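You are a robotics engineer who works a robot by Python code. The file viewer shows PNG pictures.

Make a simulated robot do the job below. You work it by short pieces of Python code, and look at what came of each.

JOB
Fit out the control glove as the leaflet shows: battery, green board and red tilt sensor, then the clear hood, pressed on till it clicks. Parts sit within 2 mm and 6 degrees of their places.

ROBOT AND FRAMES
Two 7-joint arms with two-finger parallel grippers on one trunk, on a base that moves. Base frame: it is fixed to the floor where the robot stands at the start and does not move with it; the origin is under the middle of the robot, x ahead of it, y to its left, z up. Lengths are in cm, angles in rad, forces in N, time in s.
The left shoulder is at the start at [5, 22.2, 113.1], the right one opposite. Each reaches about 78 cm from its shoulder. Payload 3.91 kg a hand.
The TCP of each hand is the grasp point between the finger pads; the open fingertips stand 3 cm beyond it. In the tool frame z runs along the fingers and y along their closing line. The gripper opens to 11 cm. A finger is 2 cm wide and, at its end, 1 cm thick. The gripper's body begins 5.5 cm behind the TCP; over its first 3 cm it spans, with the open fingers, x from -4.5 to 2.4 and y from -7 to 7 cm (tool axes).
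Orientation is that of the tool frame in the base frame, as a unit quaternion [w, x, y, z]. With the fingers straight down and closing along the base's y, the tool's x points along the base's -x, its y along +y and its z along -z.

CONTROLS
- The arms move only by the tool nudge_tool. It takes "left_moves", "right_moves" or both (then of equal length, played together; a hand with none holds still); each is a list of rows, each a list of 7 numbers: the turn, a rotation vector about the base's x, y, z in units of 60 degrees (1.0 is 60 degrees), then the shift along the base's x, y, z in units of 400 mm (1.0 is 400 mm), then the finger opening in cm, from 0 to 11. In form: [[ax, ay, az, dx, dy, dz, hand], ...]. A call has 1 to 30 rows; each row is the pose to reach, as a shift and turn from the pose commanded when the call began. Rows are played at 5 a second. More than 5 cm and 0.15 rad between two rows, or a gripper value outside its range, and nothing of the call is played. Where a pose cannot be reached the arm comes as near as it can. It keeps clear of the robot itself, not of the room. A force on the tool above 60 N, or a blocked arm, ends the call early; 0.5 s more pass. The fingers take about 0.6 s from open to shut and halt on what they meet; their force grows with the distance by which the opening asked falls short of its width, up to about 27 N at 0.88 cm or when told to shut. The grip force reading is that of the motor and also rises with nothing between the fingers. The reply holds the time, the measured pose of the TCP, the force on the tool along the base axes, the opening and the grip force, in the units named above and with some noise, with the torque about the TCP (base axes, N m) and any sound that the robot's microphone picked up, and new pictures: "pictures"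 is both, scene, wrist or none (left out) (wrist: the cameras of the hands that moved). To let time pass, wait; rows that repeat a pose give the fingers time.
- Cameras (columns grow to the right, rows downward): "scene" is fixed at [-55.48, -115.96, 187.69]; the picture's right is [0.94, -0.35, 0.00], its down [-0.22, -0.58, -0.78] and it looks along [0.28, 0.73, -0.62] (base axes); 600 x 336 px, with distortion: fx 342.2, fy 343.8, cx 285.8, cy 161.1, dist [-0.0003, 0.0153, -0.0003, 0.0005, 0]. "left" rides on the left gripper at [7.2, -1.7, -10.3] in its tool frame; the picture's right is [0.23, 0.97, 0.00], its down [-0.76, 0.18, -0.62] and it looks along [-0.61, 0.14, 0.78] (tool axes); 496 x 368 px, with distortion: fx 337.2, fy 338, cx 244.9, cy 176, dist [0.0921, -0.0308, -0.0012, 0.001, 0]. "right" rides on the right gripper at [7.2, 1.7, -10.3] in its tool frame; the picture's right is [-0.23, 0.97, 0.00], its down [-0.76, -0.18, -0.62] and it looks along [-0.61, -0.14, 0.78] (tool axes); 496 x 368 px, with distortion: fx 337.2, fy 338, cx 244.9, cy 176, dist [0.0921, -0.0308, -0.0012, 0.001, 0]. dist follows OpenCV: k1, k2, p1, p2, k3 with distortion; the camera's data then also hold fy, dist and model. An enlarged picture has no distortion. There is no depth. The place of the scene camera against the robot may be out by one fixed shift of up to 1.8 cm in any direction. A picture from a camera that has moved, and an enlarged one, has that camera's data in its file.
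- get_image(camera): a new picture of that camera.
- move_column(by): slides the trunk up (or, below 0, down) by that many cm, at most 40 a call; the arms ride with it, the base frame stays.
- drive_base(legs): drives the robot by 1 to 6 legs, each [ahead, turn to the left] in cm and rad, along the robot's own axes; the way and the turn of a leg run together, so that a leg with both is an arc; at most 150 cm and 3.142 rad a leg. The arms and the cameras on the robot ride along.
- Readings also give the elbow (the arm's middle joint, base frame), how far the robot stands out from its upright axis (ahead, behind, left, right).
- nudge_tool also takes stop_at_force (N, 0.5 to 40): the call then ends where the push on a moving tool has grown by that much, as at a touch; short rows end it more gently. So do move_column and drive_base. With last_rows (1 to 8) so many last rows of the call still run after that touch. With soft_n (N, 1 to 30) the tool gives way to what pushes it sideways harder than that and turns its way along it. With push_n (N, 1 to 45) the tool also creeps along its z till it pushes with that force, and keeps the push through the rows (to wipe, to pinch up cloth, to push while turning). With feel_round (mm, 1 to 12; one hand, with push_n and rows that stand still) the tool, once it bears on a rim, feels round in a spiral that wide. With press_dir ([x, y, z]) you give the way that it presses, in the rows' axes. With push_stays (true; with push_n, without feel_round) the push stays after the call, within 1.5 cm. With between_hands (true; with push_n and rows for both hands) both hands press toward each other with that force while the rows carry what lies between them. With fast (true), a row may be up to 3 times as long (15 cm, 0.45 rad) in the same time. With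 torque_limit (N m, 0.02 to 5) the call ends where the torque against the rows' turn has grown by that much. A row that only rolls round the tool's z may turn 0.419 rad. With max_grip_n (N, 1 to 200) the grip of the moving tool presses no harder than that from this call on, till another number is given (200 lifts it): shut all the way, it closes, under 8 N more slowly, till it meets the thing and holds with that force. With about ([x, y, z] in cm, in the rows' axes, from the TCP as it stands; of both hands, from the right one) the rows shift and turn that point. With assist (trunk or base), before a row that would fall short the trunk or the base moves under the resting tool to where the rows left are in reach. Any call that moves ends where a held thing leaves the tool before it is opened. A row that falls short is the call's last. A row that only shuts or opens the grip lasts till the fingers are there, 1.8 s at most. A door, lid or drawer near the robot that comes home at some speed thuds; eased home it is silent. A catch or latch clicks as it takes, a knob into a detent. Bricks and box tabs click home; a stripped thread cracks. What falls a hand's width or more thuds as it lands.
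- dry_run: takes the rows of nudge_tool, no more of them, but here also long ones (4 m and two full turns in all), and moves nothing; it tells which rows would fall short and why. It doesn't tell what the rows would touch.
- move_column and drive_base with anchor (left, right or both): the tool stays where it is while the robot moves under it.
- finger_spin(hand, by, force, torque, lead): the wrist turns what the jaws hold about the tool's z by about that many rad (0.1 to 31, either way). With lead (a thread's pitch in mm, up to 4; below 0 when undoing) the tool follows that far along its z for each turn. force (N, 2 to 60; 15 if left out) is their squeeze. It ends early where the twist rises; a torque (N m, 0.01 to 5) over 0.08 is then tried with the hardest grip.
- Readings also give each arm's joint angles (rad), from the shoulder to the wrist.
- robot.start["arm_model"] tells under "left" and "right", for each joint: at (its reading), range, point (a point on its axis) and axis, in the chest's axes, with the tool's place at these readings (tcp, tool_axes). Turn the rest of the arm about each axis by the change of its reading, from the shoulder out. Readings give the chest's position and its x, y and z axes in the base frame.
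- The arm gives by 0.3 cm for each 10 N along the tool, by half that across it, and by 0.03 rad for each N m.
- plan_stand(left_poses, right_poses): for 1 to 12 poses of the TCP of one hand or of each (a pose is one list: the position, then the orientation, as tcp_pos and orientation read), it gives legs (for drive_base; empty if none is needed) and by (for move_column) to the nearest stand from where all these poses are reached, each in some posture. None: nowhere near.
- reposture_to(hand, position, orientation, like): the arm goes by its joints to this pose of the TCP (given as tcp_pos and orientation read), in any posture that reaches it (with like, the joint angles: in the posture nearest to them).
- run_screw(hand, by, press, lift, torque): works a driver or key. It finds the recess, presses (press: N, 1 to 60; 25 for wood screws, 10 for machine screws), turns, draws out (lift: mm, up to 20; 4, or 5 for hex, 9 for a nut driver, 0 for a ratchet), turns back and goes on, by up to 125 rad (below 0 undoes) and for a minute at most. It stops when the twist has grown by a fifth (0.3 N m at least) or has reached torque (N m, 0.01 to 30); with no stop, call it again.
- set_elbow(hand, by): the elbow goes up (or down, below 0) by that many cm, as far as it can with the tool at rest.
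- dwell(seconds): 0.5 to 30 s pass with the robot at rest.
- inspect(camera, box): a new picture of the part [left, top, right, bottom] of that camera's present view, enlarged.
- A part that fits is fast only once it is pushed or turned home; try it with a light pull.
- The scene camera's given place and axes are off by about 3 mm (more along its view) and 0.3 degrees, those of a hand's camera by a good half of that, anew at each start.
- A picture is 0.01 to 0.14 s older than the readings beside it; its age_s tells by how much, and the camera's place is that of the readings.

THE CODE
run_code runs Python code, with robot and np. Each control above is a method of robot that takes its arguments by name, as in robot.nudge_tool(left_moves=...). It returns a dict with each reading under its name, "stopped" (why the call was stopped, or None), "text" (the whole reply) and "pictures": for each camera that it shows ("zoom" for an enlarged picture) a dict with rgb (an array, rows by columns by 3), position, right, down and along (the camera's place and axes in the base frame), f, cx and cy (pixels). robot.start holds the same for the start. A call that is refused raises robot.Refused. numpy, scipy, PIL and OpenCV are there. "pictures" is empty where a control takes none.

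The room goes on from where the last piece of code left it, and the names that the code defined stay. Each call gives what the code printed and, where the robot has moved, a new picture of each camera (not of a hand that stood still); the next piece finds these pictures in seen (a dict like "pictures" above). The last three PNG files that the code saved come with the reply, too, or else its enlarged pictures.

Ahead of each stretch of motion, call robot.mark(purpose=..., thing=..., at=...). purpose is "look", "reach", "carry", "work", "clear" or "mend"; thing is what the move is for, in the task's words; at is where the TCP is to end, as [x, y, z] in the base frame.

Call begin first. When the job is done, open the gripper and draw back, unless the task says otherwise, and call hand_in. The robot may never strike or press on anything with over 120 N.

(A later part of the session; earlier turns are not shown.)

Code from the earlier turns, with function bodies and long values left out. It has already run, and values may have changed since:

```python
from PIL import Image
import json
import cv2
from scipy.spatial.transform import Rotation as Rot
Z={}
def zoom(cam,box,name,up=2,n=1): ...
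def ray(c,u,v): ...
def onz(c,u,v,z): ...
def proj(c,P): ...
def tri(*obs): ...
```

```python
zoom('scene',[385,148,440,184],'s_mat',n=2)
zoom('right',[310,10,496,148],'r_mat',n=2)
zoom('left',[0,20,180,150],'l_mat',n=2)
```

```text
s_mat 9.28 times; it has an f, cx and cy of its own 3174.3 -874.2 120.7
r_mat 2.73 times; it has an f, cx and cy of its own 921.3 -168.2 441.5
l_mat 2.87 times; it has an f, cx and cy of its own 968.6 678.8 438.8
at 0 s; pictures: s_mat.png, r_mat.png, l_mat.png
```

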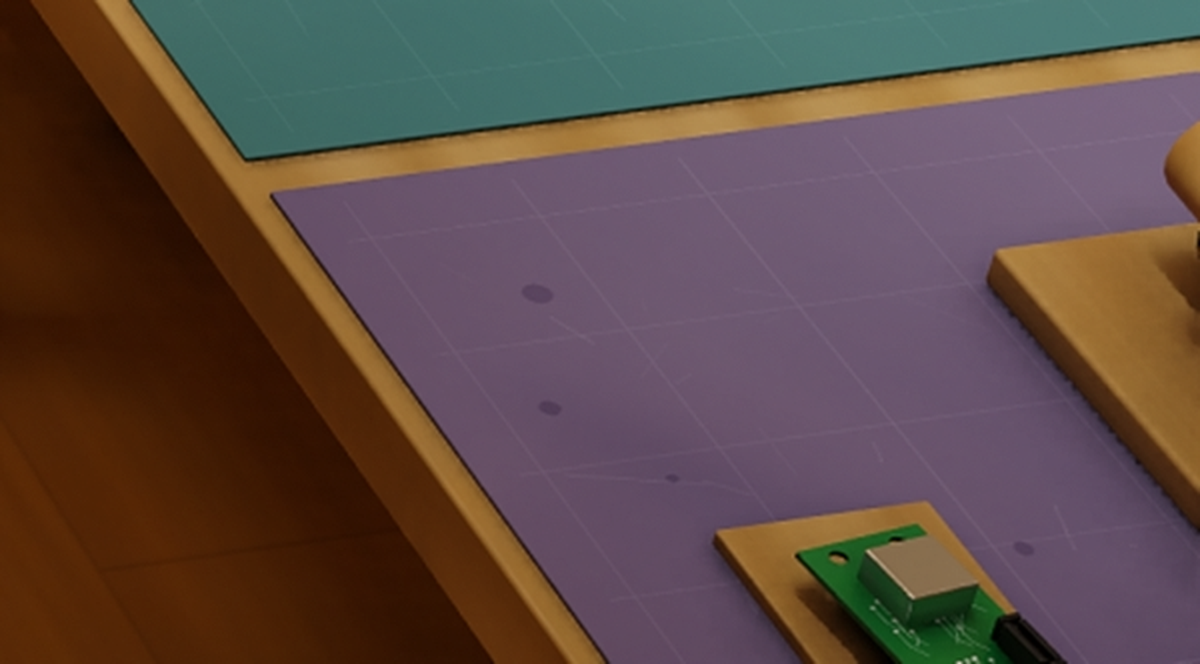

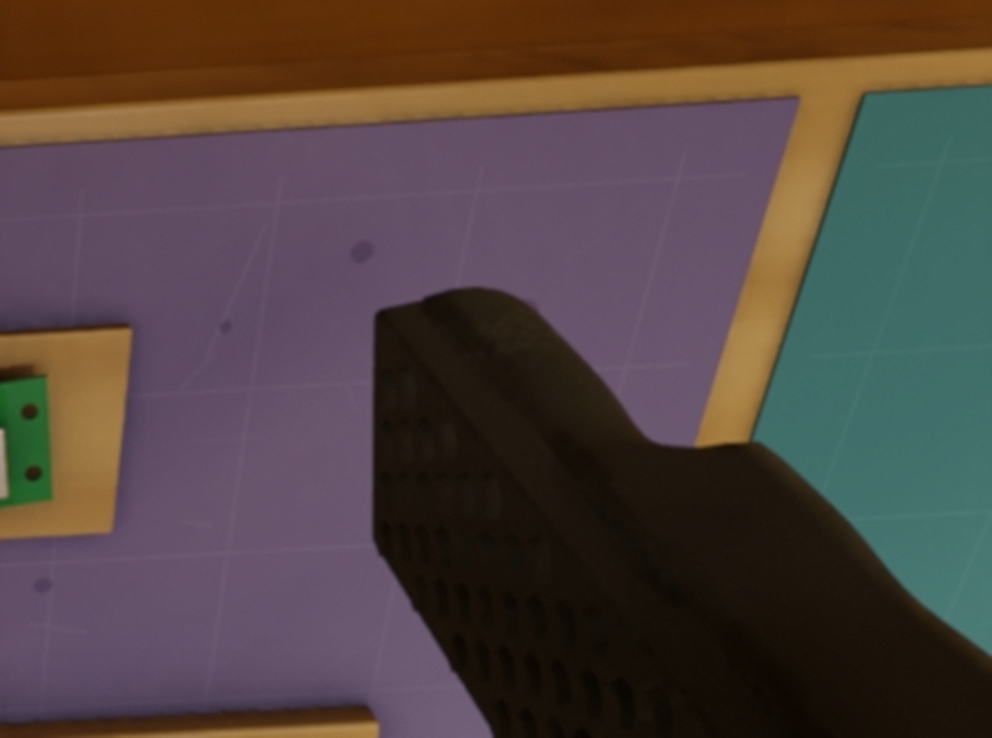

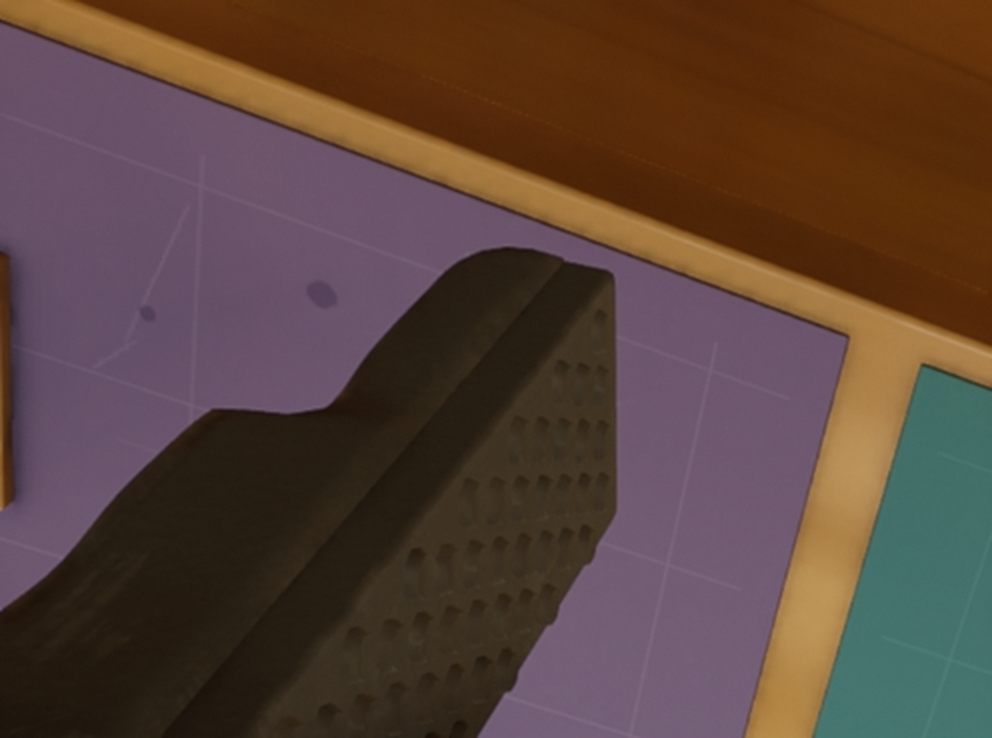

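```python
pts={'pc':((271,193),(799,98),(849,337)),'tc':((246,159),(864,94),(922,366)),'sp1':((550,408),(362,251),(322,294)),'sp2':((672,478),(225,327),(148,313))}
Ps=[]
for k,(s,r_,l) in pts.items():
    P,e=tri(('r_mat',*r_),('l_mat',*l)); Ps.append(P)
    print(k,P,e,'scene on z',onz('s_mat',*s,P[2])-P)
for z in (79,80,81):
    print(z,np.linalg.norm(onz('r_mat',679,179,z)-onz('r_mat',81,215,z))/3)
```

```text
pc [45.155 -6.661 78.074] [0.02 0.02] scene on z [1.541 1.34  0.   ]
tc [45.423 -5.122 78.097] [0.033 0.033] scene on z [1.502 1.34  0.   ]
sp1 [ 46.593 -17.187  78.192] [0.054 0.054] scene on z [1.517 1.204 0.   ]
sp2 [ 47.861 -20.727  78.158] [0.046 0.046] scene on z [1.521 1.234 0.   ]
79 4.924685679078072
80 4.819367336924992
81 4.714048994771911
at 0 s; pictures: none, as the robot has not moved
```

```python
SH=np.array([-1.52,-1.26,0])
zoom('scene',[430,193,466,219],'s_hood',n=3)
zoom('right',[145,55,225,140],'r_hood',n=3)
zoom('scene',[364,107,388,123],'s_bat',n=3)
for k in Z:
    if Z[k]['cam']=='scene' and not Z[k].get('sh'):
        Z[k]['position']=Z[k]['position']+SH; Z[k]['sh']=True
for nm,a,b in [('pin1',(851,326),(221,482)),('pin2',(554,73),(833,397)),('pin3',(652,60),(824,513)),('c1',(698,480),(113,199)),('c2',(1007,432),(127,550)),('c3',(386,131),(917,160))]:
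    print(nm,tri(('s_mount',*a),('r_mount',*b)))
for nm,a,b in [('h1',(716,424),(159,425)),('h2',(415,174),(813,236)),('c1',(641,468),(88,270)),('c2',(828,423),(137,585)),('c3',(353,168),(858,144)),('c4',(536,124),(875,467)),('can1',(528,236),(553,318)),('can2',(626,213),(567,490)),('can3',(459,161),(745,287))]:
    print(nm,tri(('s_board',*a),('r_board',*b)))
for nm,a,b in [('s1',(581,385),(239,264)),('s2',(732,362),(275,632)),('s3',(487,266),(679,238)),('s4',(636,243),(706,607)),('k1',(602,323),(347,387)),('k2',(675,311),(364,565))]:
    print(nm,tri(('s_sens',*a),('r_sens',*b)))
```

```text
s_hood 12.83 times; it has an f, cx and cy of its own 4390.5 -1777.8 -407.4
r_hood 4.41 times; it has an f, cx and cy of its own 1486.6 509.8 525.5
s_bat 15.20 times; it has an f, cx and cy of its own 5201.1 -1069.9 862.9
pin1 (array([ 63.935, -36.106,  86.806]), array([0.111, 0.111]))
pin2 (array([ 64.101, -29.222,  86.887]), array([0.11, 0.11]))
pin3 (array([ 65.924, -29.515,  86.861]), array([0.117, 0.117]))
c1 (array([ 61.07 , -36.704,  84.892]), array([0.052, 0.052]))
c2 (array([ 66.536, -37.649,  84.985]), array([0.087, 0.087]))
c3 (array([ 62.493, -27.838,  85.039]), array([0.115, 0.115]))
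h1 (array([ 48.92 , -33.118,  79.644]), array([0.068, 0.068]))
h2 (array([ 48.315, -26.235,  79.693]), array([0.041, 0.041]))
c1 (array([ 47.083, -33.506,  79.597]), array([0.075, 0.075]))
c2 (array([ 50.743, -33.704,  79.572]), array([0.07, 0.07]))
c3 (array([ 47.462, -25.689,  79.646]), array([0.047, 0.047]))
c4 (array([ 51.087, -25.887,  79.677]), array([0.073, 0.073]))
can1 (array([ 48.164, -28.976,  80.608]), array([0.049, 0.049]))
can2 (array([ 50.085, -29.099,  80.622]), array([0.046, 0.046]))
can3 (array([ 48.234, -27.066,  80.694]), array([0.058, 0.058]))
s1 (array([ 46.473, -38.666,  80.141]), array([0.061, 0.061]))
s2 (array([ 48.844, -39.083,  80.167]), array([0.073, 0.073]))
s3 (array([ 46.903, -36.112,  80.129]), array([0.059, 0.059]))
s4 (array([ 49.285, -36.51 ,  80.144]), array([0.075, 0.075]))
k1 (array([ 47.096, -38.15 ,  80.727]), array([0.053, 0.053]))
k2 (array([ 48.234, -38.346,  80.754]), array([0.066, 0.066]))
at 0 s; pictures: s_hood.png, r_hood.png, s_bat.png
```

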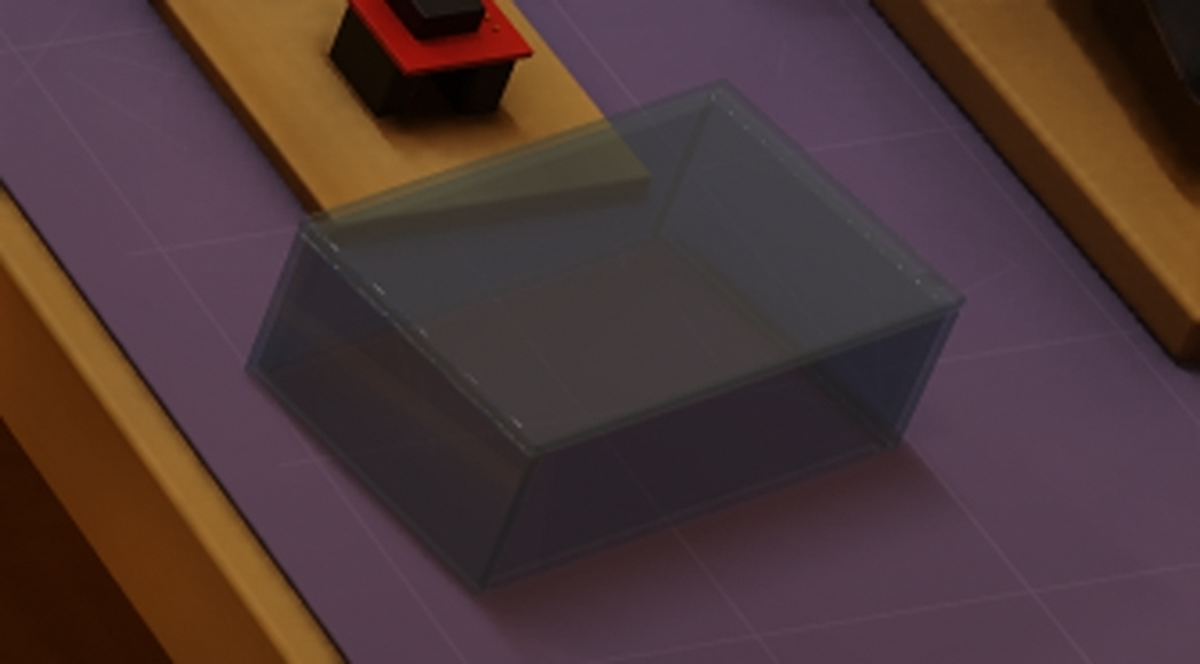

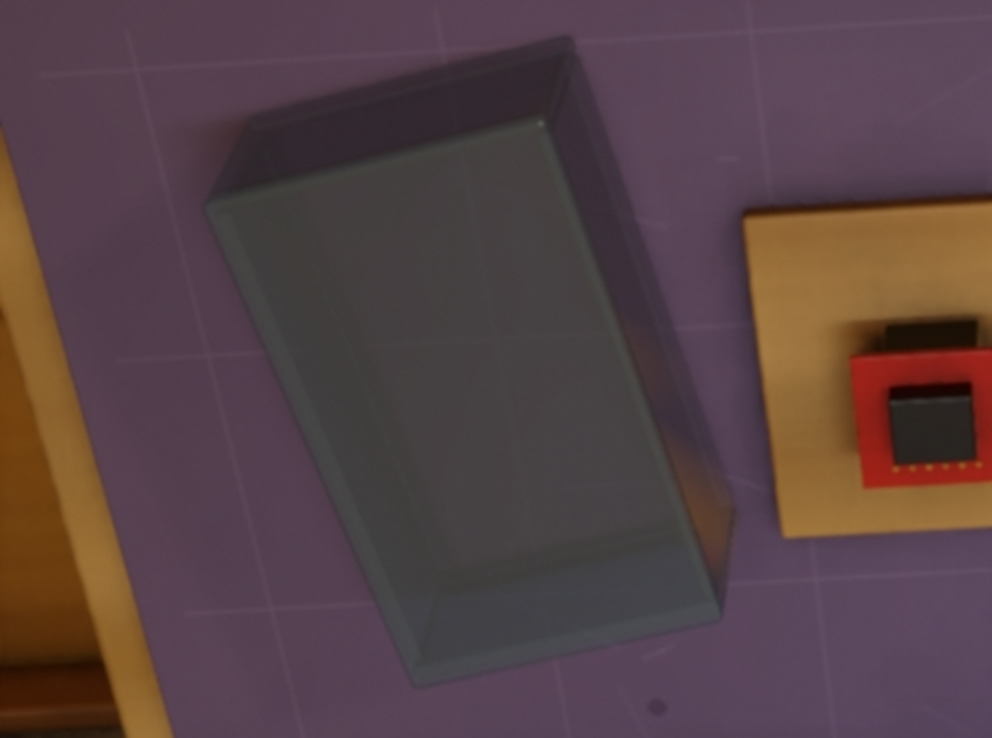

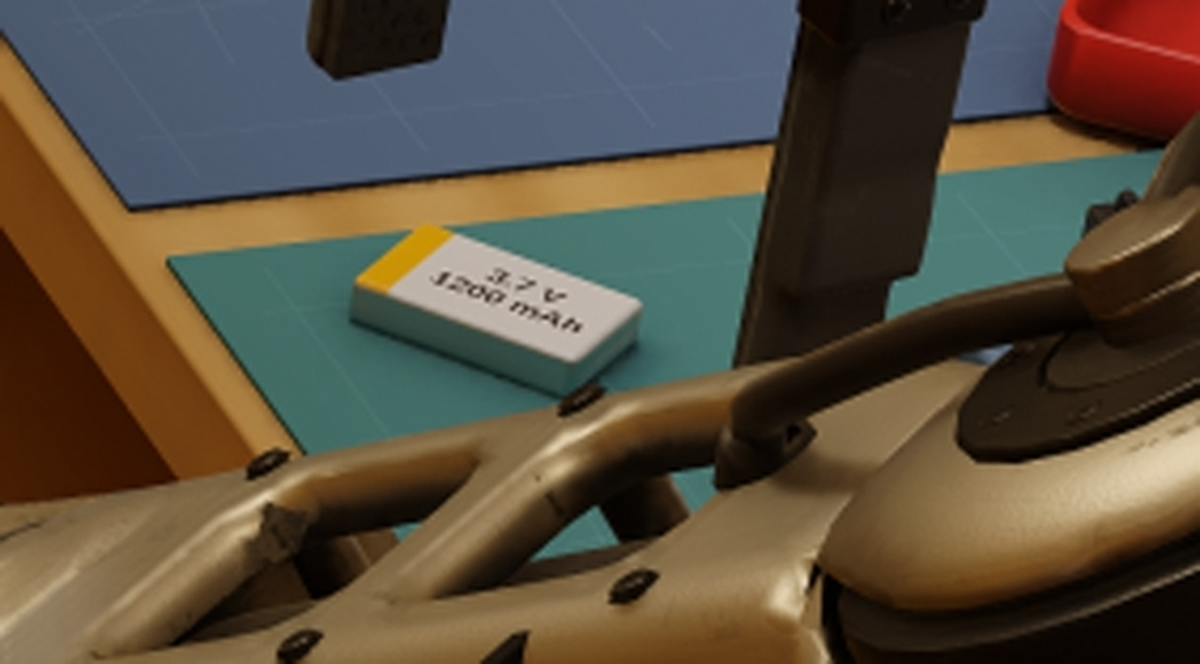

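```python
H=[]
for nm,a,b in [('h1',(535,453),(206,206)),('h2',(966,299),(415,688)),('h3',(722,81),(722,617)),('h4',(299,222),(545,117))]:
    P,e=tri(('s_hood',*a),('r_hood',*b)); H.append(P); print(nm,P,e)
H=np.array(H); print([np.linalg.norm(H[i]-H[i-1]) for i in range(4)],H.mean(0), np.degrees(np.arctan2(*(H[1]-H[0]+H[2]-H[3])[1::-1])))
B=np.array([onz('s_bat',*p,79.1) for p in [(352,280),(573,364),(646,302),(425,222)]])
print(B,[np.linalg.norm(B[i]-B[i-1]) for i in range(4)],B.mean(0),np.degrees(np.arctan2(*(B[1]-B[0]+B[2]-B[3])[1::-1])))
print('bat bottom',onz('s_bat',566,397,78.2))
print('teal corner',onz('s_bat',166,258,78.2))
bay=np.array([onz('r_mount',*p,85.35) for p in [(288,303),(291,504),(734,486),(746,281)]])
print(bay,[np.linalg.norm(bay[i]-bay[i-1]) for i in range(4)],bay.mean(0))
sc=dict(robot.start['pictures']['scene']); sc['position']=sc['position']+SH
print('leaflet bottom',onz(sc,460,148,78.2),onz(sc,516,204,78.2))
for z in (95,100,105): print(z,onz(sc,504,101,z),onz(sc,577,152,z))
lc=robot.start['pictures']['left']
print('servo base',onz(lc,306,196,78.2),onz(lc,372,219,78.2),'gear',onz(lc,267,159,78.5), onz(lc,464,194,78.2))
print('red tray',onz('s_bat',1055,115,78.2))
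print('table',onz(sc,441,228,78),onz(sc,566,207,78), 'legs',onz(sc,408,312,0),onz(sc,334,162,0))
print('wheels',onz(sc,311,294,0),onz(sc,287,247,0),'chair',onz(sc,347,274,45),onz(sc,430,334,45),onz(sc,280,292,85))
```

```text
h1 [ 41.16  -47.566  81.373] [0.055 0.055]
h2 [ 50.12  -47.418  81.547] [0.087 0.087]
h3 [ 49.976 -41.822  81.549] [0.092 0.092]
h4 [ 40.989 -41.945  81.481] [0.074 0.074]
[np.float64(5.624405366571029), np.float64(8.962865066713524), np.float64(5.597569995852416), np.float64(8.988159162190891)] [ 45.561 -44.688  81.488] 0.8655317253914069
[[55.024 36.252 79.1  ]
 [57.437 31.846 79.1  ]
 [60.125 33.4   79.1  ]
 [57.638 37.726 79.1  ]] [np.float64(3.001289944761659), np.float64(5.02272882140108), np.float64(3.1053157604480295), np.float64(4.989725176932024)] [57.556 34.806 79.1  ] -60.70192182872599
bat bottom [57.561 32.033 78.2  ]
teal corner [52.848 39.634 78.2  ]
[[ 62.59  -35.001  85.35 ]
 [ 65.74  -35.535  85.35 ]
 [ 66.626 -30.423  85.35 ]
 [ 63.433 -29.899  85.35 ]] [np.float64(5.171850413026093), np.float64(3.1946340917556624), np.float64(5.187745567686903), np.float64(3.2358112927238465)] [ 64.597 -32.714  85.35 ]
leaflet bottom [ 83.148 -11.446  78.2  ] [ 76.007 -53.156  78.2  ]
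95 [115.838  -1.578  95.   ] [107.603 -48.35   95.   ]
100 [106.515  -7.816 100.   ] [ 98.724 -52.065 100.   ]
105 [ 97.191 -14.054 105.   ] [ 89.844 -55.78  105.   ]
servo base [58.326 16.862 78.2  ] [60.568 28.664 78.2  ] gear [52.805  9.161 78.5  ] [52.626 39.055 78.2  ]
red tray [73.276 38.151 78.2  ]
table [ 35.952 -52.484  78.   ] [ 94.879 -61.927  78.   ] legs [ 42.685 -49.314   0.   ] [65.291 86.767  0.   ]
wheels [ -4.276 -19.945   0.   ] [-5.516 16.69   0.   ] chair [  3.182 -39.972  45.   ] [ 21.491 -76.457  45.   ] [-37.314 -59.793  85.   ]
at 0 s; pictures: none, as the robot has not moved
```

```python
from scipy.spatial.transform import Slerp
from scipy.interpolate import splprep, splev
def q2R(q): return Rot.from_quat([q[1],q[2],q[3],q[0]])
def R2q(R):
    q=R.as_quat(); return [float(q[3]),float(q[0]),float(q[1]),float(q[2])]
R0=q2R([0,0,1,0])
def yawR(deg): return Rot.from_euler('z',deg,degrees=True)*R0
S=dict(robot.start)
CMD={h:dict(p=np.array(S[h+'_tcp_pos'],float),R=R0,g=11.0) for h in('left','right')}
def bez(pts,n=400):
    # polyline with rounded corners (B-spline on control points)
    pts=np.array(pts,float)
    if len(pts)==2: return np.linspace(pts[0],pts[1],n)
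    from scipy.interpolate import BSpline
    k=2; m=len(pts); t=np.r_[[0]*k,np.linspace(0,1,m-k+1),[1]*k]
    return BSpline(t,pts,k)(np.linspace(0,1,n))
def plan(h,pts,R=None,g=None,step=3.5,rstep=0.13,rwin=(0,1),gwin=(0,1),nmin=2):
    c=CMD[h]; R=c['R'] if R is None else R; g=c['g'] if g is None else g
    P=bez([c['p']]+[np.array(p,float) for p in pts])
    s=np.r_[0,np.cumsum(np.linalg.norm(np.diff(P,axis=0),axis=1))]; L=s[-1]
    rv=(R*c['R'].inv()).as_rotvec()
    for n in range(nmin,31):
        t=np.arange(0,n+1)/n
        a=0.25; u=np.where(t<a,t*t/(2*a),np.where(t>1-a,1-a-(1-t)**2/(2*a),t-a/2))/(1-a)
        Q=np.stack([np.interp(u*L,s,P[:,i]) for i in range(3)],1) if L>1e-6 else np.tile(c['p'],(n+1,1))
        w=np.clip((u-rwin[0])/(rwin[1]-rwin[0]),0,1); gw=np.clip((u-gwin[0])/(gwin[1]-gwin[0]),0,1)
        if np.linalg.norm(np.diff(Q,axis=0),axis=1).max()<=step and np.diff(w).max()*np.linalg.norm(rv)<=rstep: break
    rows=[[*(rv*w[i]/(np.pi/3)),*((Q[i]-c['p'])/40),c['g']+(g-c['g'])*gw[i]] for i in range(1,n+1)]
    return [[float(x) for x in r] for r in rows],dict(p=Q[-1].copy(),R=R,g=g)
def yaw_of(R):
    e=(R*R0.inv()).as_euler('zyx',degrees=True); return e
def show(r,h):
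    global S
    S=r
    print('stopped:',r['stopped'],'| t',r.get('clock'),'| pos',r[h+'_tcp_pos'],'cmd',CMD[h]['p'],'ypr',yaw_of(q2R(r[h+'_orientation'])),'F',r[h+'_wrist_force'],'T',r[h+'_wrist_torque'],'w',r[h+'_gripper_width'],'gf',r[h+'_gripper_force'])
    for l in r['text'].split('\n'):
        if not any(l.startswith(k) for k in('left_','right_','clock','trunk','stands','chest','robot x')): print('   >',l)
def go(h,pts,R=None,g=None,kw={},hold=0,**k):
    rows,end=plan(h,pts,R,g,**k)
    rows+= [rows[-1]]*hold
    r=robot.nudge_tool(**{h+'_moves':rows},**kw)
    if r['stopped']: CMD[h]=dict(p=np.array(r[h+'_tcp_pos'],float),R=q2R(r[h+'_orientation']),g=end['g'])
    else: CMD[h]=end
    print(len(rows),'rows'); show(r,h); return r
def dry(h,pts,R=None,g=None,**k):
    rows,end=plan(h,pts,R,g,**k); print(len(rows),robot.dry_run(**{h+'_moves':rows})['text'])
dry('left',[[55,31,102],[57.4,34.4,89]],yawR(119.3),6)
dry('left',[[55,31,102],[57.4,34.4,81.4]],yawR(119.3),6)
print(robot.plan_stand(left_poses=[[64.6,-32.7,88.2]+R2q(yawR(80.3))],right_poses=[[64.6,-32.7,88.2]+R2q(yawR(-99.7)),[49.1,-29.7,82]+R2q(yawR(-92.7)),[45.6,-44.7,82]+R2q(yawR(-179))])['text'])
zoom('scene',[255,90,385,310],'a')
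```

```text
22 every row is in reach
22 every row is in reach
legs: [[0.0, -0.244], [30.92, 0.0], [0.0, -0.017]]
by: 0.0
a 1.52 times; it has an f, cx and cy of its own 518.9 248.1 107.1
at 0 s; pictures: scene, a.png
```

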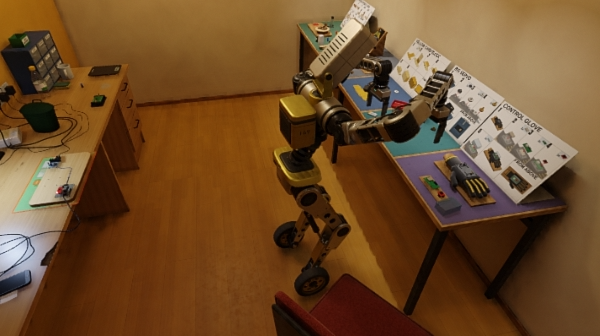

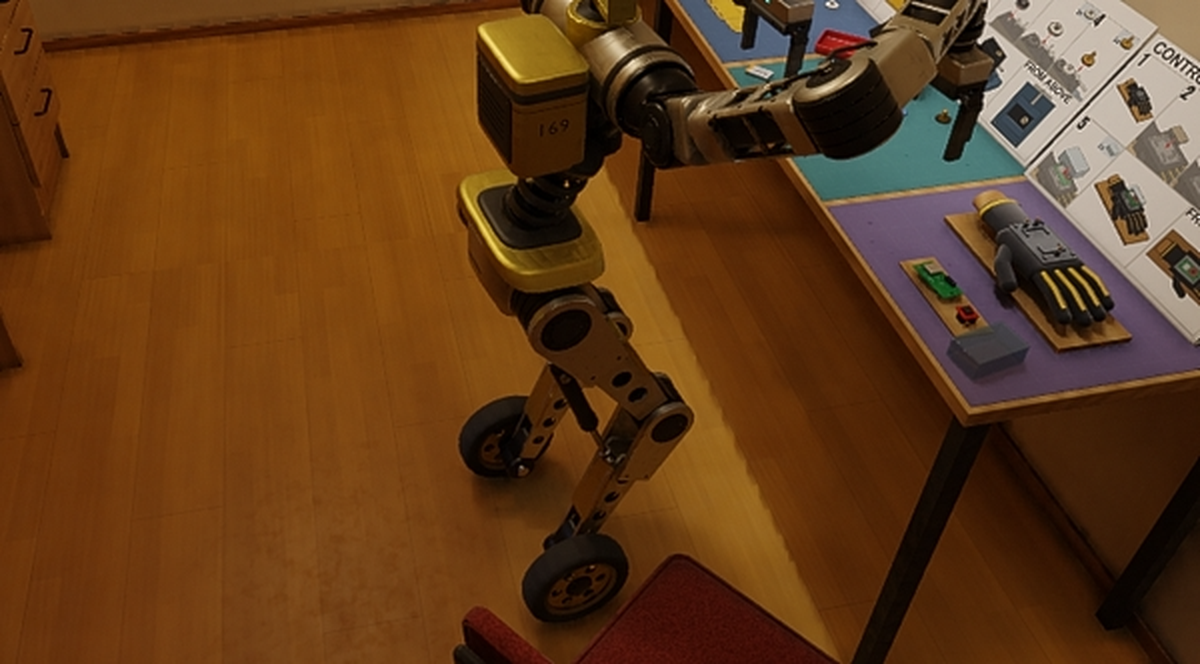

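```python
for z in (80,82,84,86,88,90): print(onz('s_bat',1125,192,z))
zoom('scene',[378,104,432,140],'a')
```

```text
[70.664 32.438 80.   ]
[68.293 29.659 82.   ]
[65.922 26.879 84.   ]
[63.551 24.1   86.   ]
[61.18  21.321 88.   ]
[58.809 18.541 90.   ]
a 9.28 times; it has an f, cx and cy of its own 3174.3 -804.9 526.6
at 0 s; pictures: a.png
```

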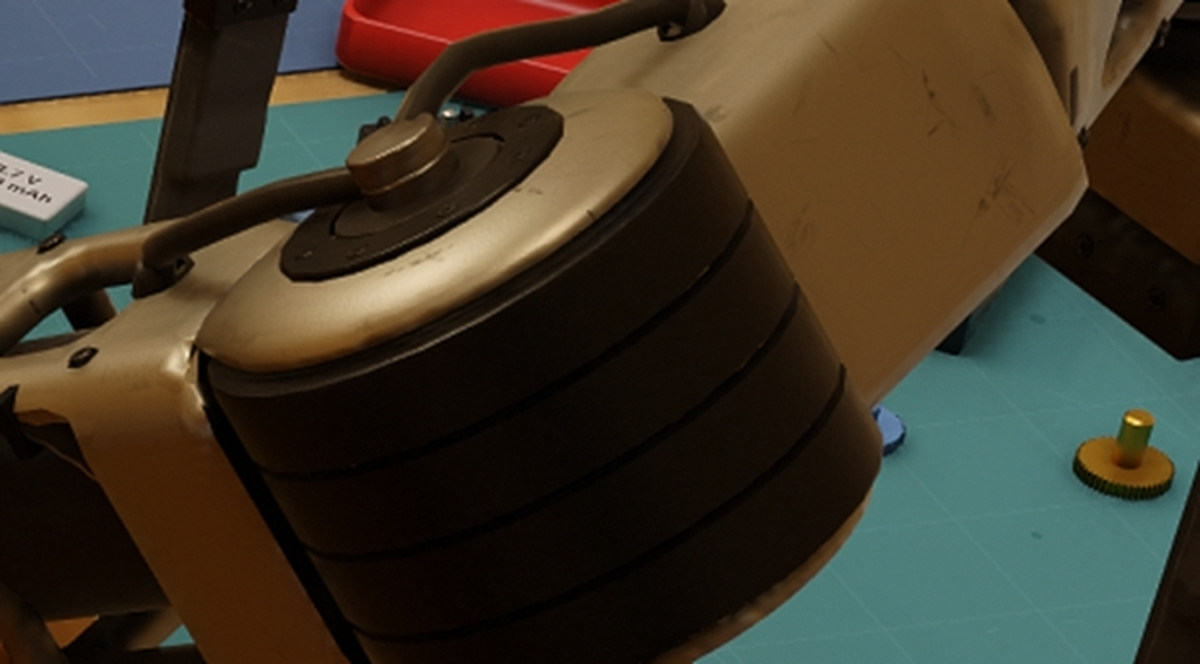

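```python
zoom('left',[440,170,496,212],'l_tc0',n=2)
robot.mark(purpose='reach',thing='battery',at=[57.4,34.4,81.4])
r=go('left',[[56,32,104],[57.35,34.3,88]],yawR(119.3),5.5)
```

```text
l_tc0 9.05 times; it has an f, cx and cy of its own 3050.1 -1700.9 51.3
22 rows
stopped: None | t 4.9 | pos [57.33, 34.14, 87.84] cmd [57.35 34.3  88.  ] ypr [119.075  -0.099  -0.058] F [0.4, 0.0, 0.4] T [-0.05, -0.04, -0.01] w 5.59 gf 0.0
   > left joints allow a turn about the tool's z of: [2.094, -3.665]
at 5 s; pictures: scene, left, l_tc0.png
```

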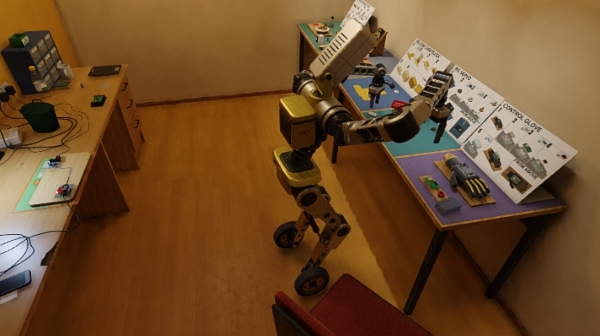

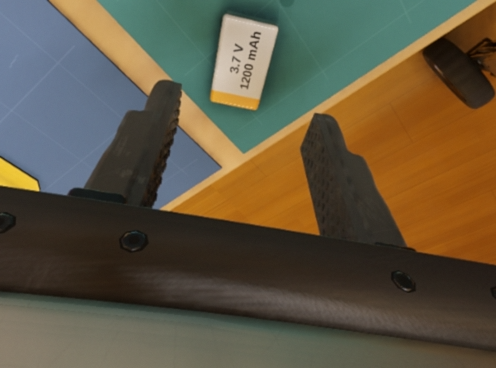

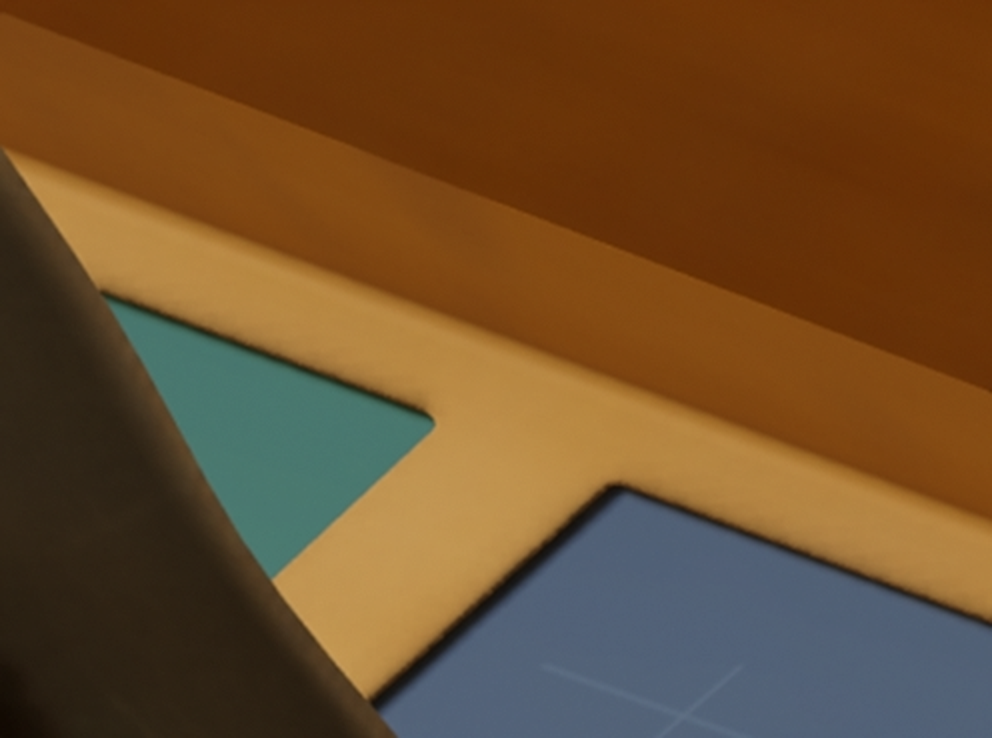

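```python
zoom('left',[175,5,315,120],'l_bat',n=2)
zoom('left',[135,60,345,200],'l_fing',n=2)
zoom('scene',[360,88,400,124],'s_bat2',n=2)
def shift_scene():
    for k in Z:
        if Z[k]['cam']=='scene' and not Z[k].get('sh'):
            Z[k]['position']=Z[k]['position']+SH; Z[k]['sh']=True
shift_scene()
for i in range(4):
    r=robot.get_image(camera='left'); c=r['pictures']['left']; print(c['position'],c['along'],c['right'])
print(r.keys()); print(r['text']); print(S['text'])
```

```text
l_bat 3.31 times; it has an f, cx and cy of its own 1116.8 247.7 552.5
l_fing 2.38 times; it has an f, cx and cy of its own 803.1 259.5 292.1
s_bat2 9.25 times; it has an f, cx and cy of its own 3166.9 -571.5 673.1
[62.25 28.7  98.06] [-0.42   0.46  -0.782] [-0.74  -0.673  0.002]
[62.25 28.7  98.06] [-0.42   0.46  -0.782] [-0.74  -0.673  0.002]
[62.25 28.7  98.06] [-0.42   0.46  -0.782] [-0.74  -0.673  0.002]
[62.25 28.7  98.06] [-0.42   0.46  -0.782] [-0.74  -0.673  0.002]
dict_keys(['stopped', 'text', 'taken', 'pictures'])
taken
clock: 4.9
left_tcp_pos: [57.33, 34.14, 87.84]
left_orientation: [0.0, 0.862, -0.507, 0.001]
left_wrist_force: [0.4, 0.0, 0.4]
left_wrist_torque: [-0.05, -0.04, -0.01]
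left_gripper_width: 5.59
left_gripper_force: 0.0
left_joint angles: [1.452, 0.688, -1.569, 0.942, -1.6, 1.457, -0.806]
left_elbow: [29.2, 39.67, 110.06]
right_tcp_pos: [33.32, -32.64, 115.48]
right_orientation: [0.0, 0.0, 1.0, 0.0]
right_wrist_force: [0.7, -0.4, 0.6]
right_wrist_torque: [0.01, 0.02, 0.01]
right_gripper_width: 11.0
right_gripper_force: 0.0
right_joint angles: [-0.082, 2.161, 0.483, 1.92, -0.888, 1.674, -2.583]
right_elbow: [8.28, -46.39, 130.21]
left joints allow a turn about the tool's z of: [2.094, -3.665]
trunk travel left (down, up): [-37.3, 10.9]
robot x, y, heading: [0.39, 0.13, 0.0]
stands out: [64.9, 29.3, 45.3, 53.9]
chest position: [0.01, -0.07, 112.98]
chest axes: [[1.0, 0.0, 0.0001], [0.0, 1.0, 0.0], [-0.0001, 0.0, 1.0]]
at 5 s; pictures: l_bat.png, l_fing.png, s_bat2.png
```

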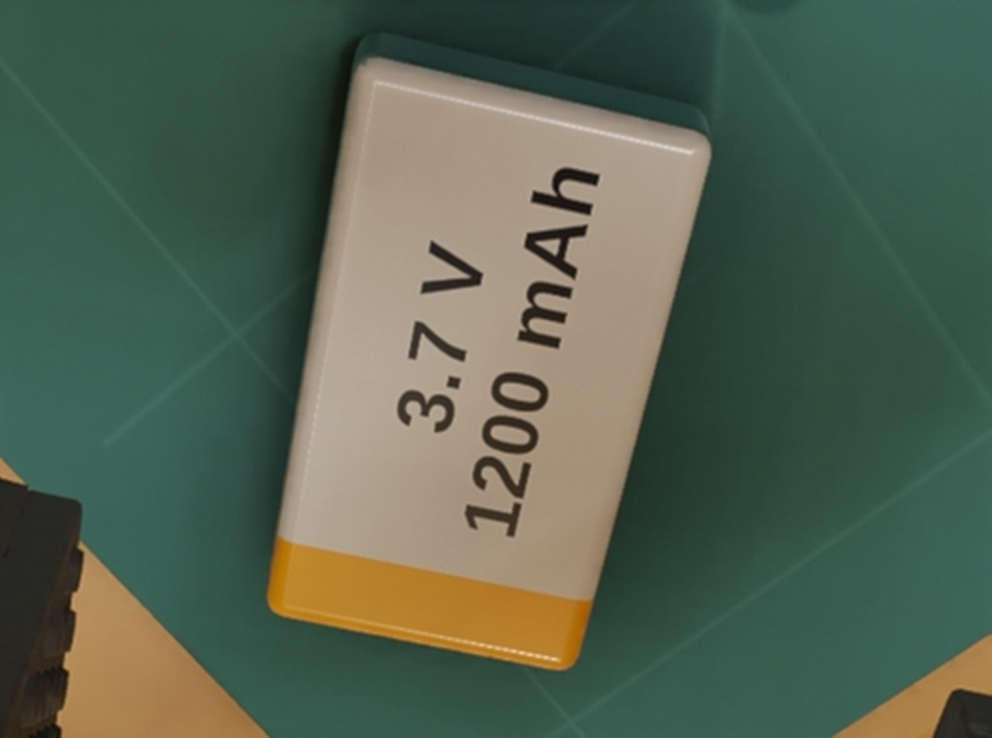

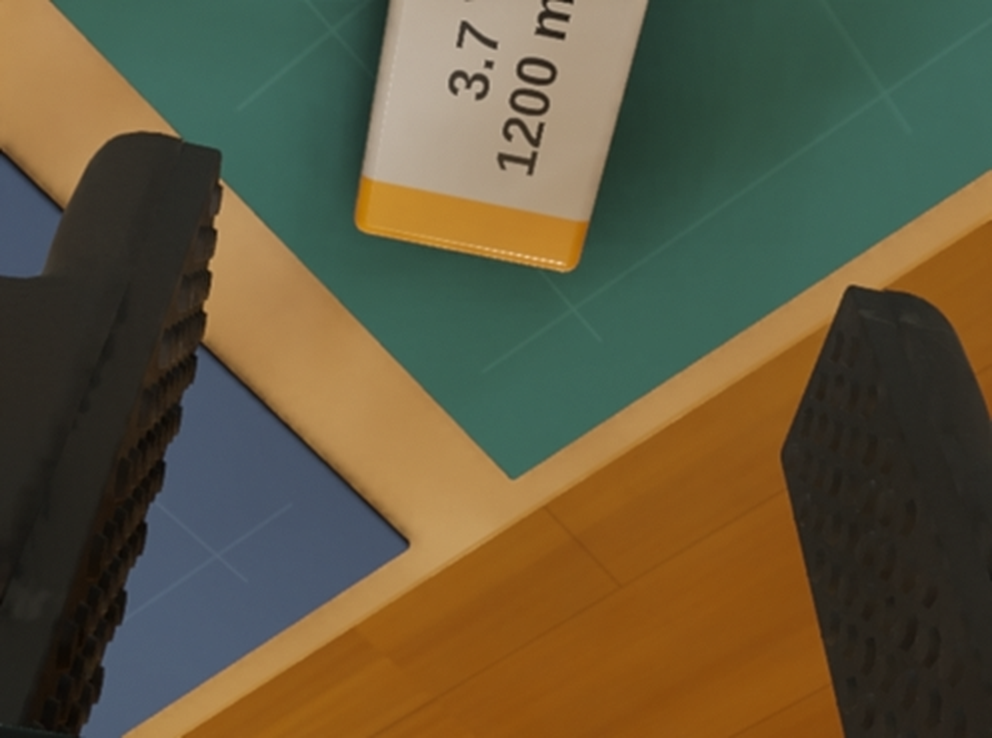

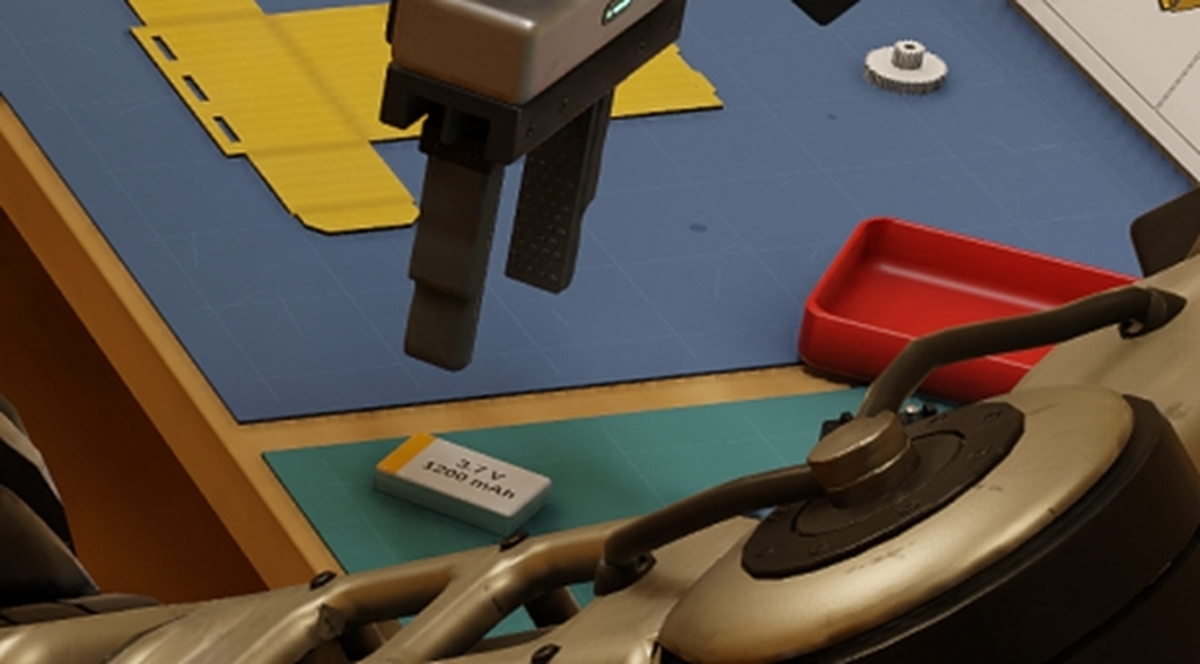

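```python
print(tri(('l_fing',513,480),('l_tc0',440,420)), tri(('l_fing',411,546),('l_tc0',622,486)))
for z in (78.0,78.2,78.4): print(z,np.linalg.norm(onz('l_fing',573,309,z)-onz('l_fing',331,32,z)),np.linalg.norm(onz('l_fing',573,309,z)-onz('l_fing',886,94,z)))
p=np.array(S['left_tcp_pos']);R=q2R(S['left_orientation'])
c=Z['l_fing']
print('cam in tool',R.inv().apply(c['position']-p),R.inv().apply(c['along']),R.inv().apply(c['right']))
for uv in [(221,150),(850,285),(782,457)]:
    P=onz('l_fing',*uv,p[2]-3); print(R.inv().apply(P-p))
B=np.array([onz('l_bat',*q,79.05) for q in [(355,58),(716,137),(576,674),(264,612)]])
print(B,[np.linalg.norm(B[i]-B[i-1]) for i in range(4)],B.mean(0),np.degrees(np.arctan2(*(B[3]-B[0]+B[2]-B[1])[1::-1])))
print(onz('l_bat',540,67,78.25))
```

```text
(array([52.802, 39.24 , 77.906]), array([0.123, 0.123])) (array([53.135, 41.274, 77.86 ]), array([0.108, 0.108]))
78.0 4.995111807779726 5.028480056279355
78.2 4.945310094840748 4.978345658908672
78.4 4.895508381901762 4.928211261537989
cam in tool [  7.163  -1.667 -10.206] [-0.608  0.144  0.781] [ 0.229  0.974 -0.002]
[ 0.989 -2.843  3.005]
[1.002 2.919 2.999]
[-0.941  2.933  2.995]
[[60.007 32.785 79.05 ]
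 [57.463 31.276 79.05 ]
 [54.984 35.526 79.05 ]
 [57.559 37.006 79.05 ]] [np.float64(4.879680330383757), np.float64(2.957087745070258), np.float64(4.919813540671323), np.float64(2.9700329458078243)] [57.503 34.148 79.05 ] 120.18778981274829
[58.735 31.98  78.25 ]
at 5 s; pictures: none, as the robot has not moved
```

```python
tgt=CMD['left']['p']+np.array([57.47,34.23,81.25])-np.array(S['left_tcp_pos'])
rows,end=plan('left',[tgt],yawR(120.3),4.6,step=2.0)
rows+=[rows[-1][:6]+[0.0]]
r=robot.nudge_tool(left_moves=rows,max_grip_n=15); CMD['left']=end; CMD['left']['g']=0.0; show(r,'left')
zoom('left',[150,40,340,200],'l_bat_in',n=2)
zoom('scene',[360,100,392,124],'s_bat3',n=2); shift_scene()
```

```text
stopped: None | t 7.5 | pos [57.53, 34.4, 81.46] cmd [57.49 34.39 81.41] ypr [120.155   0.114  -0.199] F [0.7, -0.1, -0.3] T [-0.03, 0.0, -0.03] w 2.94 gf 13.3
   > left joints allow a turn about the tool's z of: [2.094, -3.84]
l_bat_in 2.34 times; it has an f, cx and cy of its own 788.8 247.8 312.7
s_bat3 13.87 times; it has an f, cx and cy of its own 4744.9 -949.7 843.1
at 8 s; pictures: scene, left, l_bat_in.png, s_bat3.png
```

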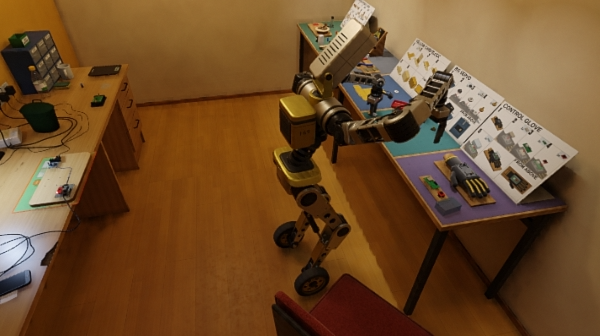

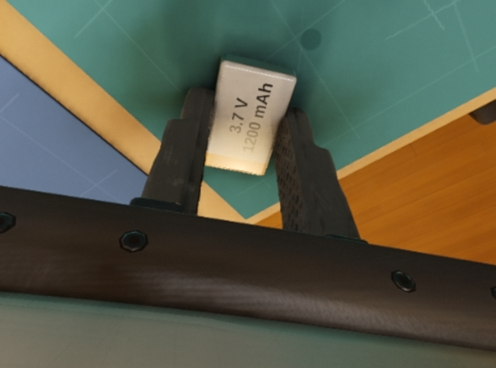

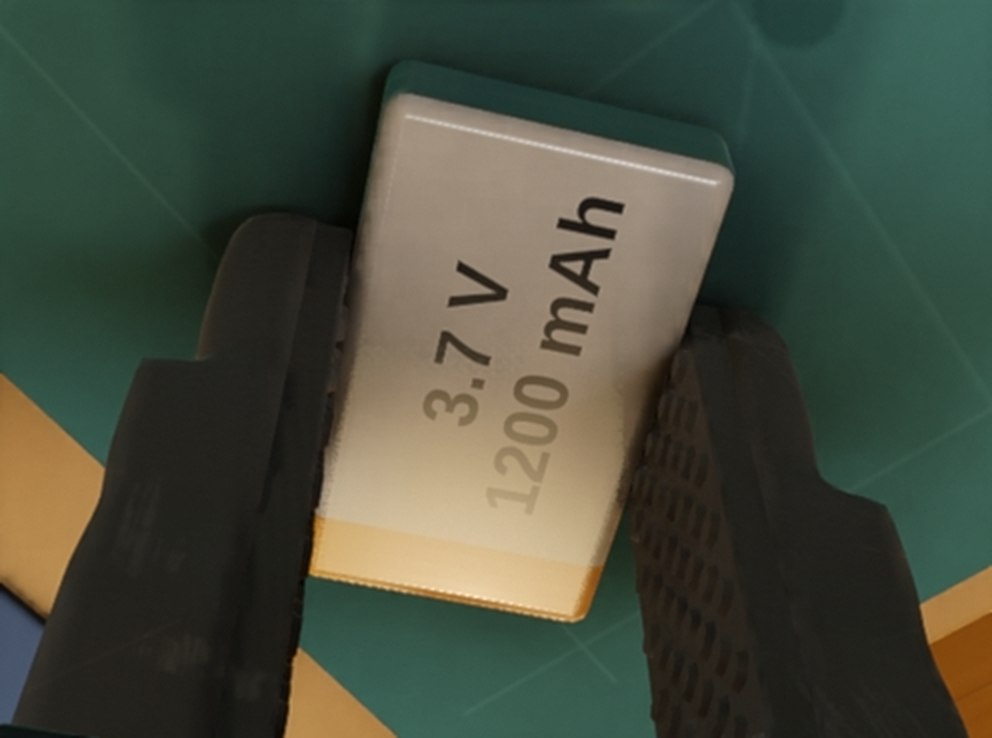

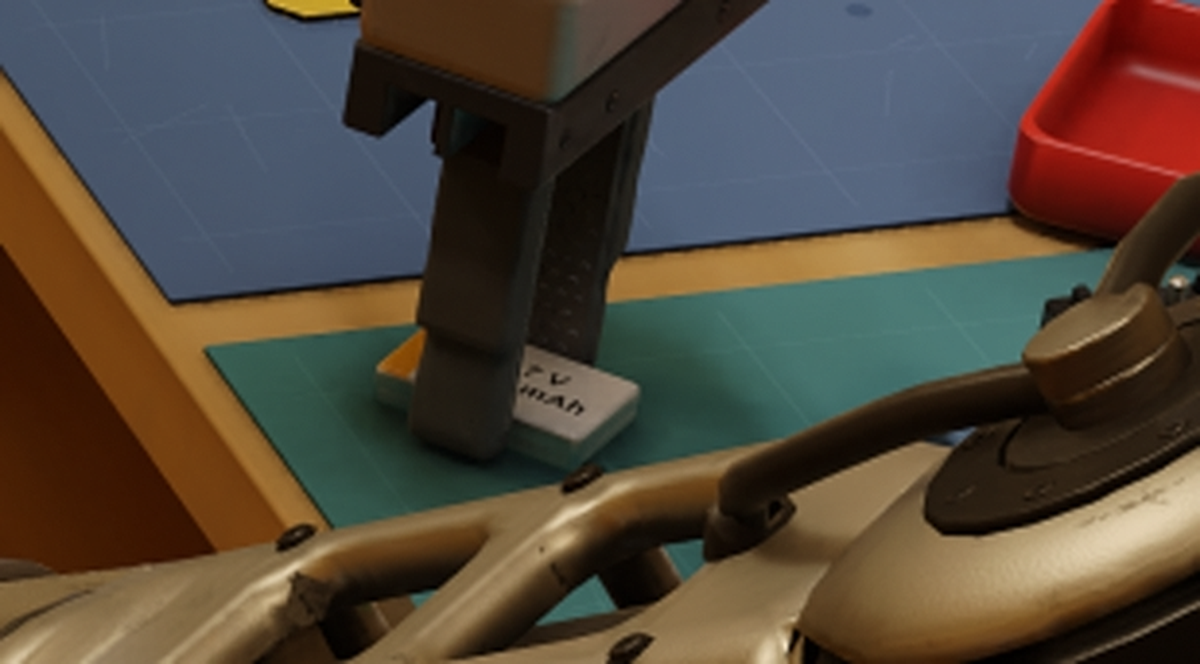

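```python
Sgrip=S
robot.mark(purpose='carry',thing='battery',at=[64.6,-32.7,88.3])
r=go('left',[[57.4,34.3,96.5],[51.3,-1.5,95.5]],yawR(110.1),step=3.5)
if not r['stopped']:
    r=robot.drive_base(legs=[[22,-0.52]]); print(r['text']); S=r
```

```text
17 rows
stopped: None | t 11.4 | pos [51.1, -1.35, 95.57] cmd [51.3 -1.5 95.5] ypr [110.363   0.     -0.   ] F [0.4, -0.7, -0.4] T [-0.01, -0.04, 0.01] w 2.92 gf 13.4
   > left joints allow a turn about the tool's z of: [2.793, -3.142]
clock: 13.5
left_tcp_pos: [64.83, -31.78, 95.67]
left_orientation: [0.0, -0.65, 0.76, 0.0]
left_wrist_force: [-0.9, 0.5, -0.5]
left_wrist_torque: [-0.01, 0.01, -0.06]
left_gripper_width: 2.92
left_gripper_force: 13.0
left_joint angles: [1.592, 0.072, -1.552, 1.108, -1.562, 1.599, -0.18]
left_elbow: [62.19, -3.21, 113.64]
right_tcp_pos: [33.88, -50.3, 115.56]
right_orientation: [0.0, 0.254, 0.967, 0.001]
right_wrist_force: [-0.2, -0.1, -0.7]
right_wrist_torque: [0.03, -0.01, -0.03]
right_gripper_width: 11.0
right_gripper_force: 0.0
right_joint angles: [-0.082, 2.161, 0.483, 1.918, -0.888, 1.676, -2.585]
right_elbow: [5.1, -50.02, 130.17]
trunk travel left (down, up): [-37.3, 11.0]
robot x, y, heading: [20.67, -5.34, -0.513]
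stands out: [57.7, 29.3, 29.3, 53.9]
chest position: [20.94, -5.39, 113.07]
chest axes: [[0.8718, -0.4899, -0.0002], [0.4899, 0.8718, 0.0], [0.0002, -0.0001, 1.0]]
at 14 s; pictures: scene, right, left
```

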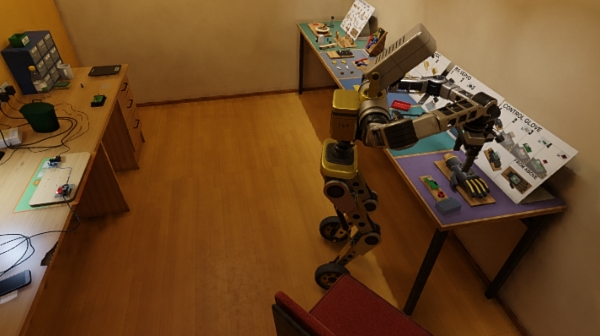

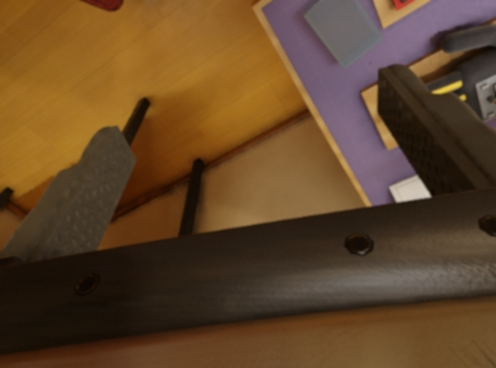

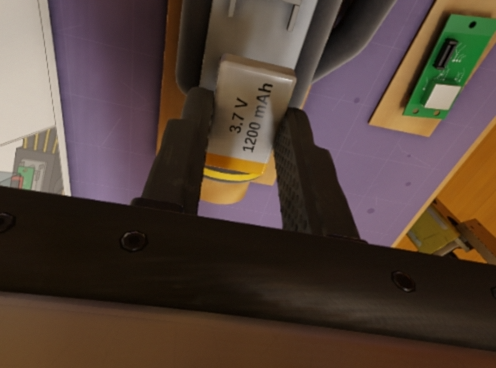

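```python
TH=np.arctan2(-0.4899,0.8718); Rb=Rot.from_euler('z',TH); c0=np.array([0.01,-0.07,0]); c1=np.array([20.94,-5.39,0])
for h in CMD:
    CMD[h]['p']=Rb.apply(CMD[h]['p']-c0)+c1; CMD[h]['R']=Rb*CMD[h]['R']; print(h,CMD[h]['p'],yaw_of(CMD[h]['R']))
zoom('left',[380,5,496,135],'l_board',n=2)
zoom('left',[170,0,340,180],'l_bay',n=2)
zoom('scene',[445,150,490,184],'s_bay',n=2); shift_scene()
```

```text
left [ 64.953 -31.763  95.5  ] [80.767  0.    -0.   ]
right [ 34.023 -50.102 115.48 ] [-29.333   0.     -0.   ]
l_board 2.93 times; it has an f, cx and cy of its own 987.9 -246.5 483.2
l_bay 2.10 times; it has an f, cx and cy of its own 708.5 227.2 360.4
s_bay 9.83 times; it has an f, cx and cy of its own 3363.9 -1482.7 108.1
at 14 s; pictures: l_board.png, l_bay.png, s_bay.png
```

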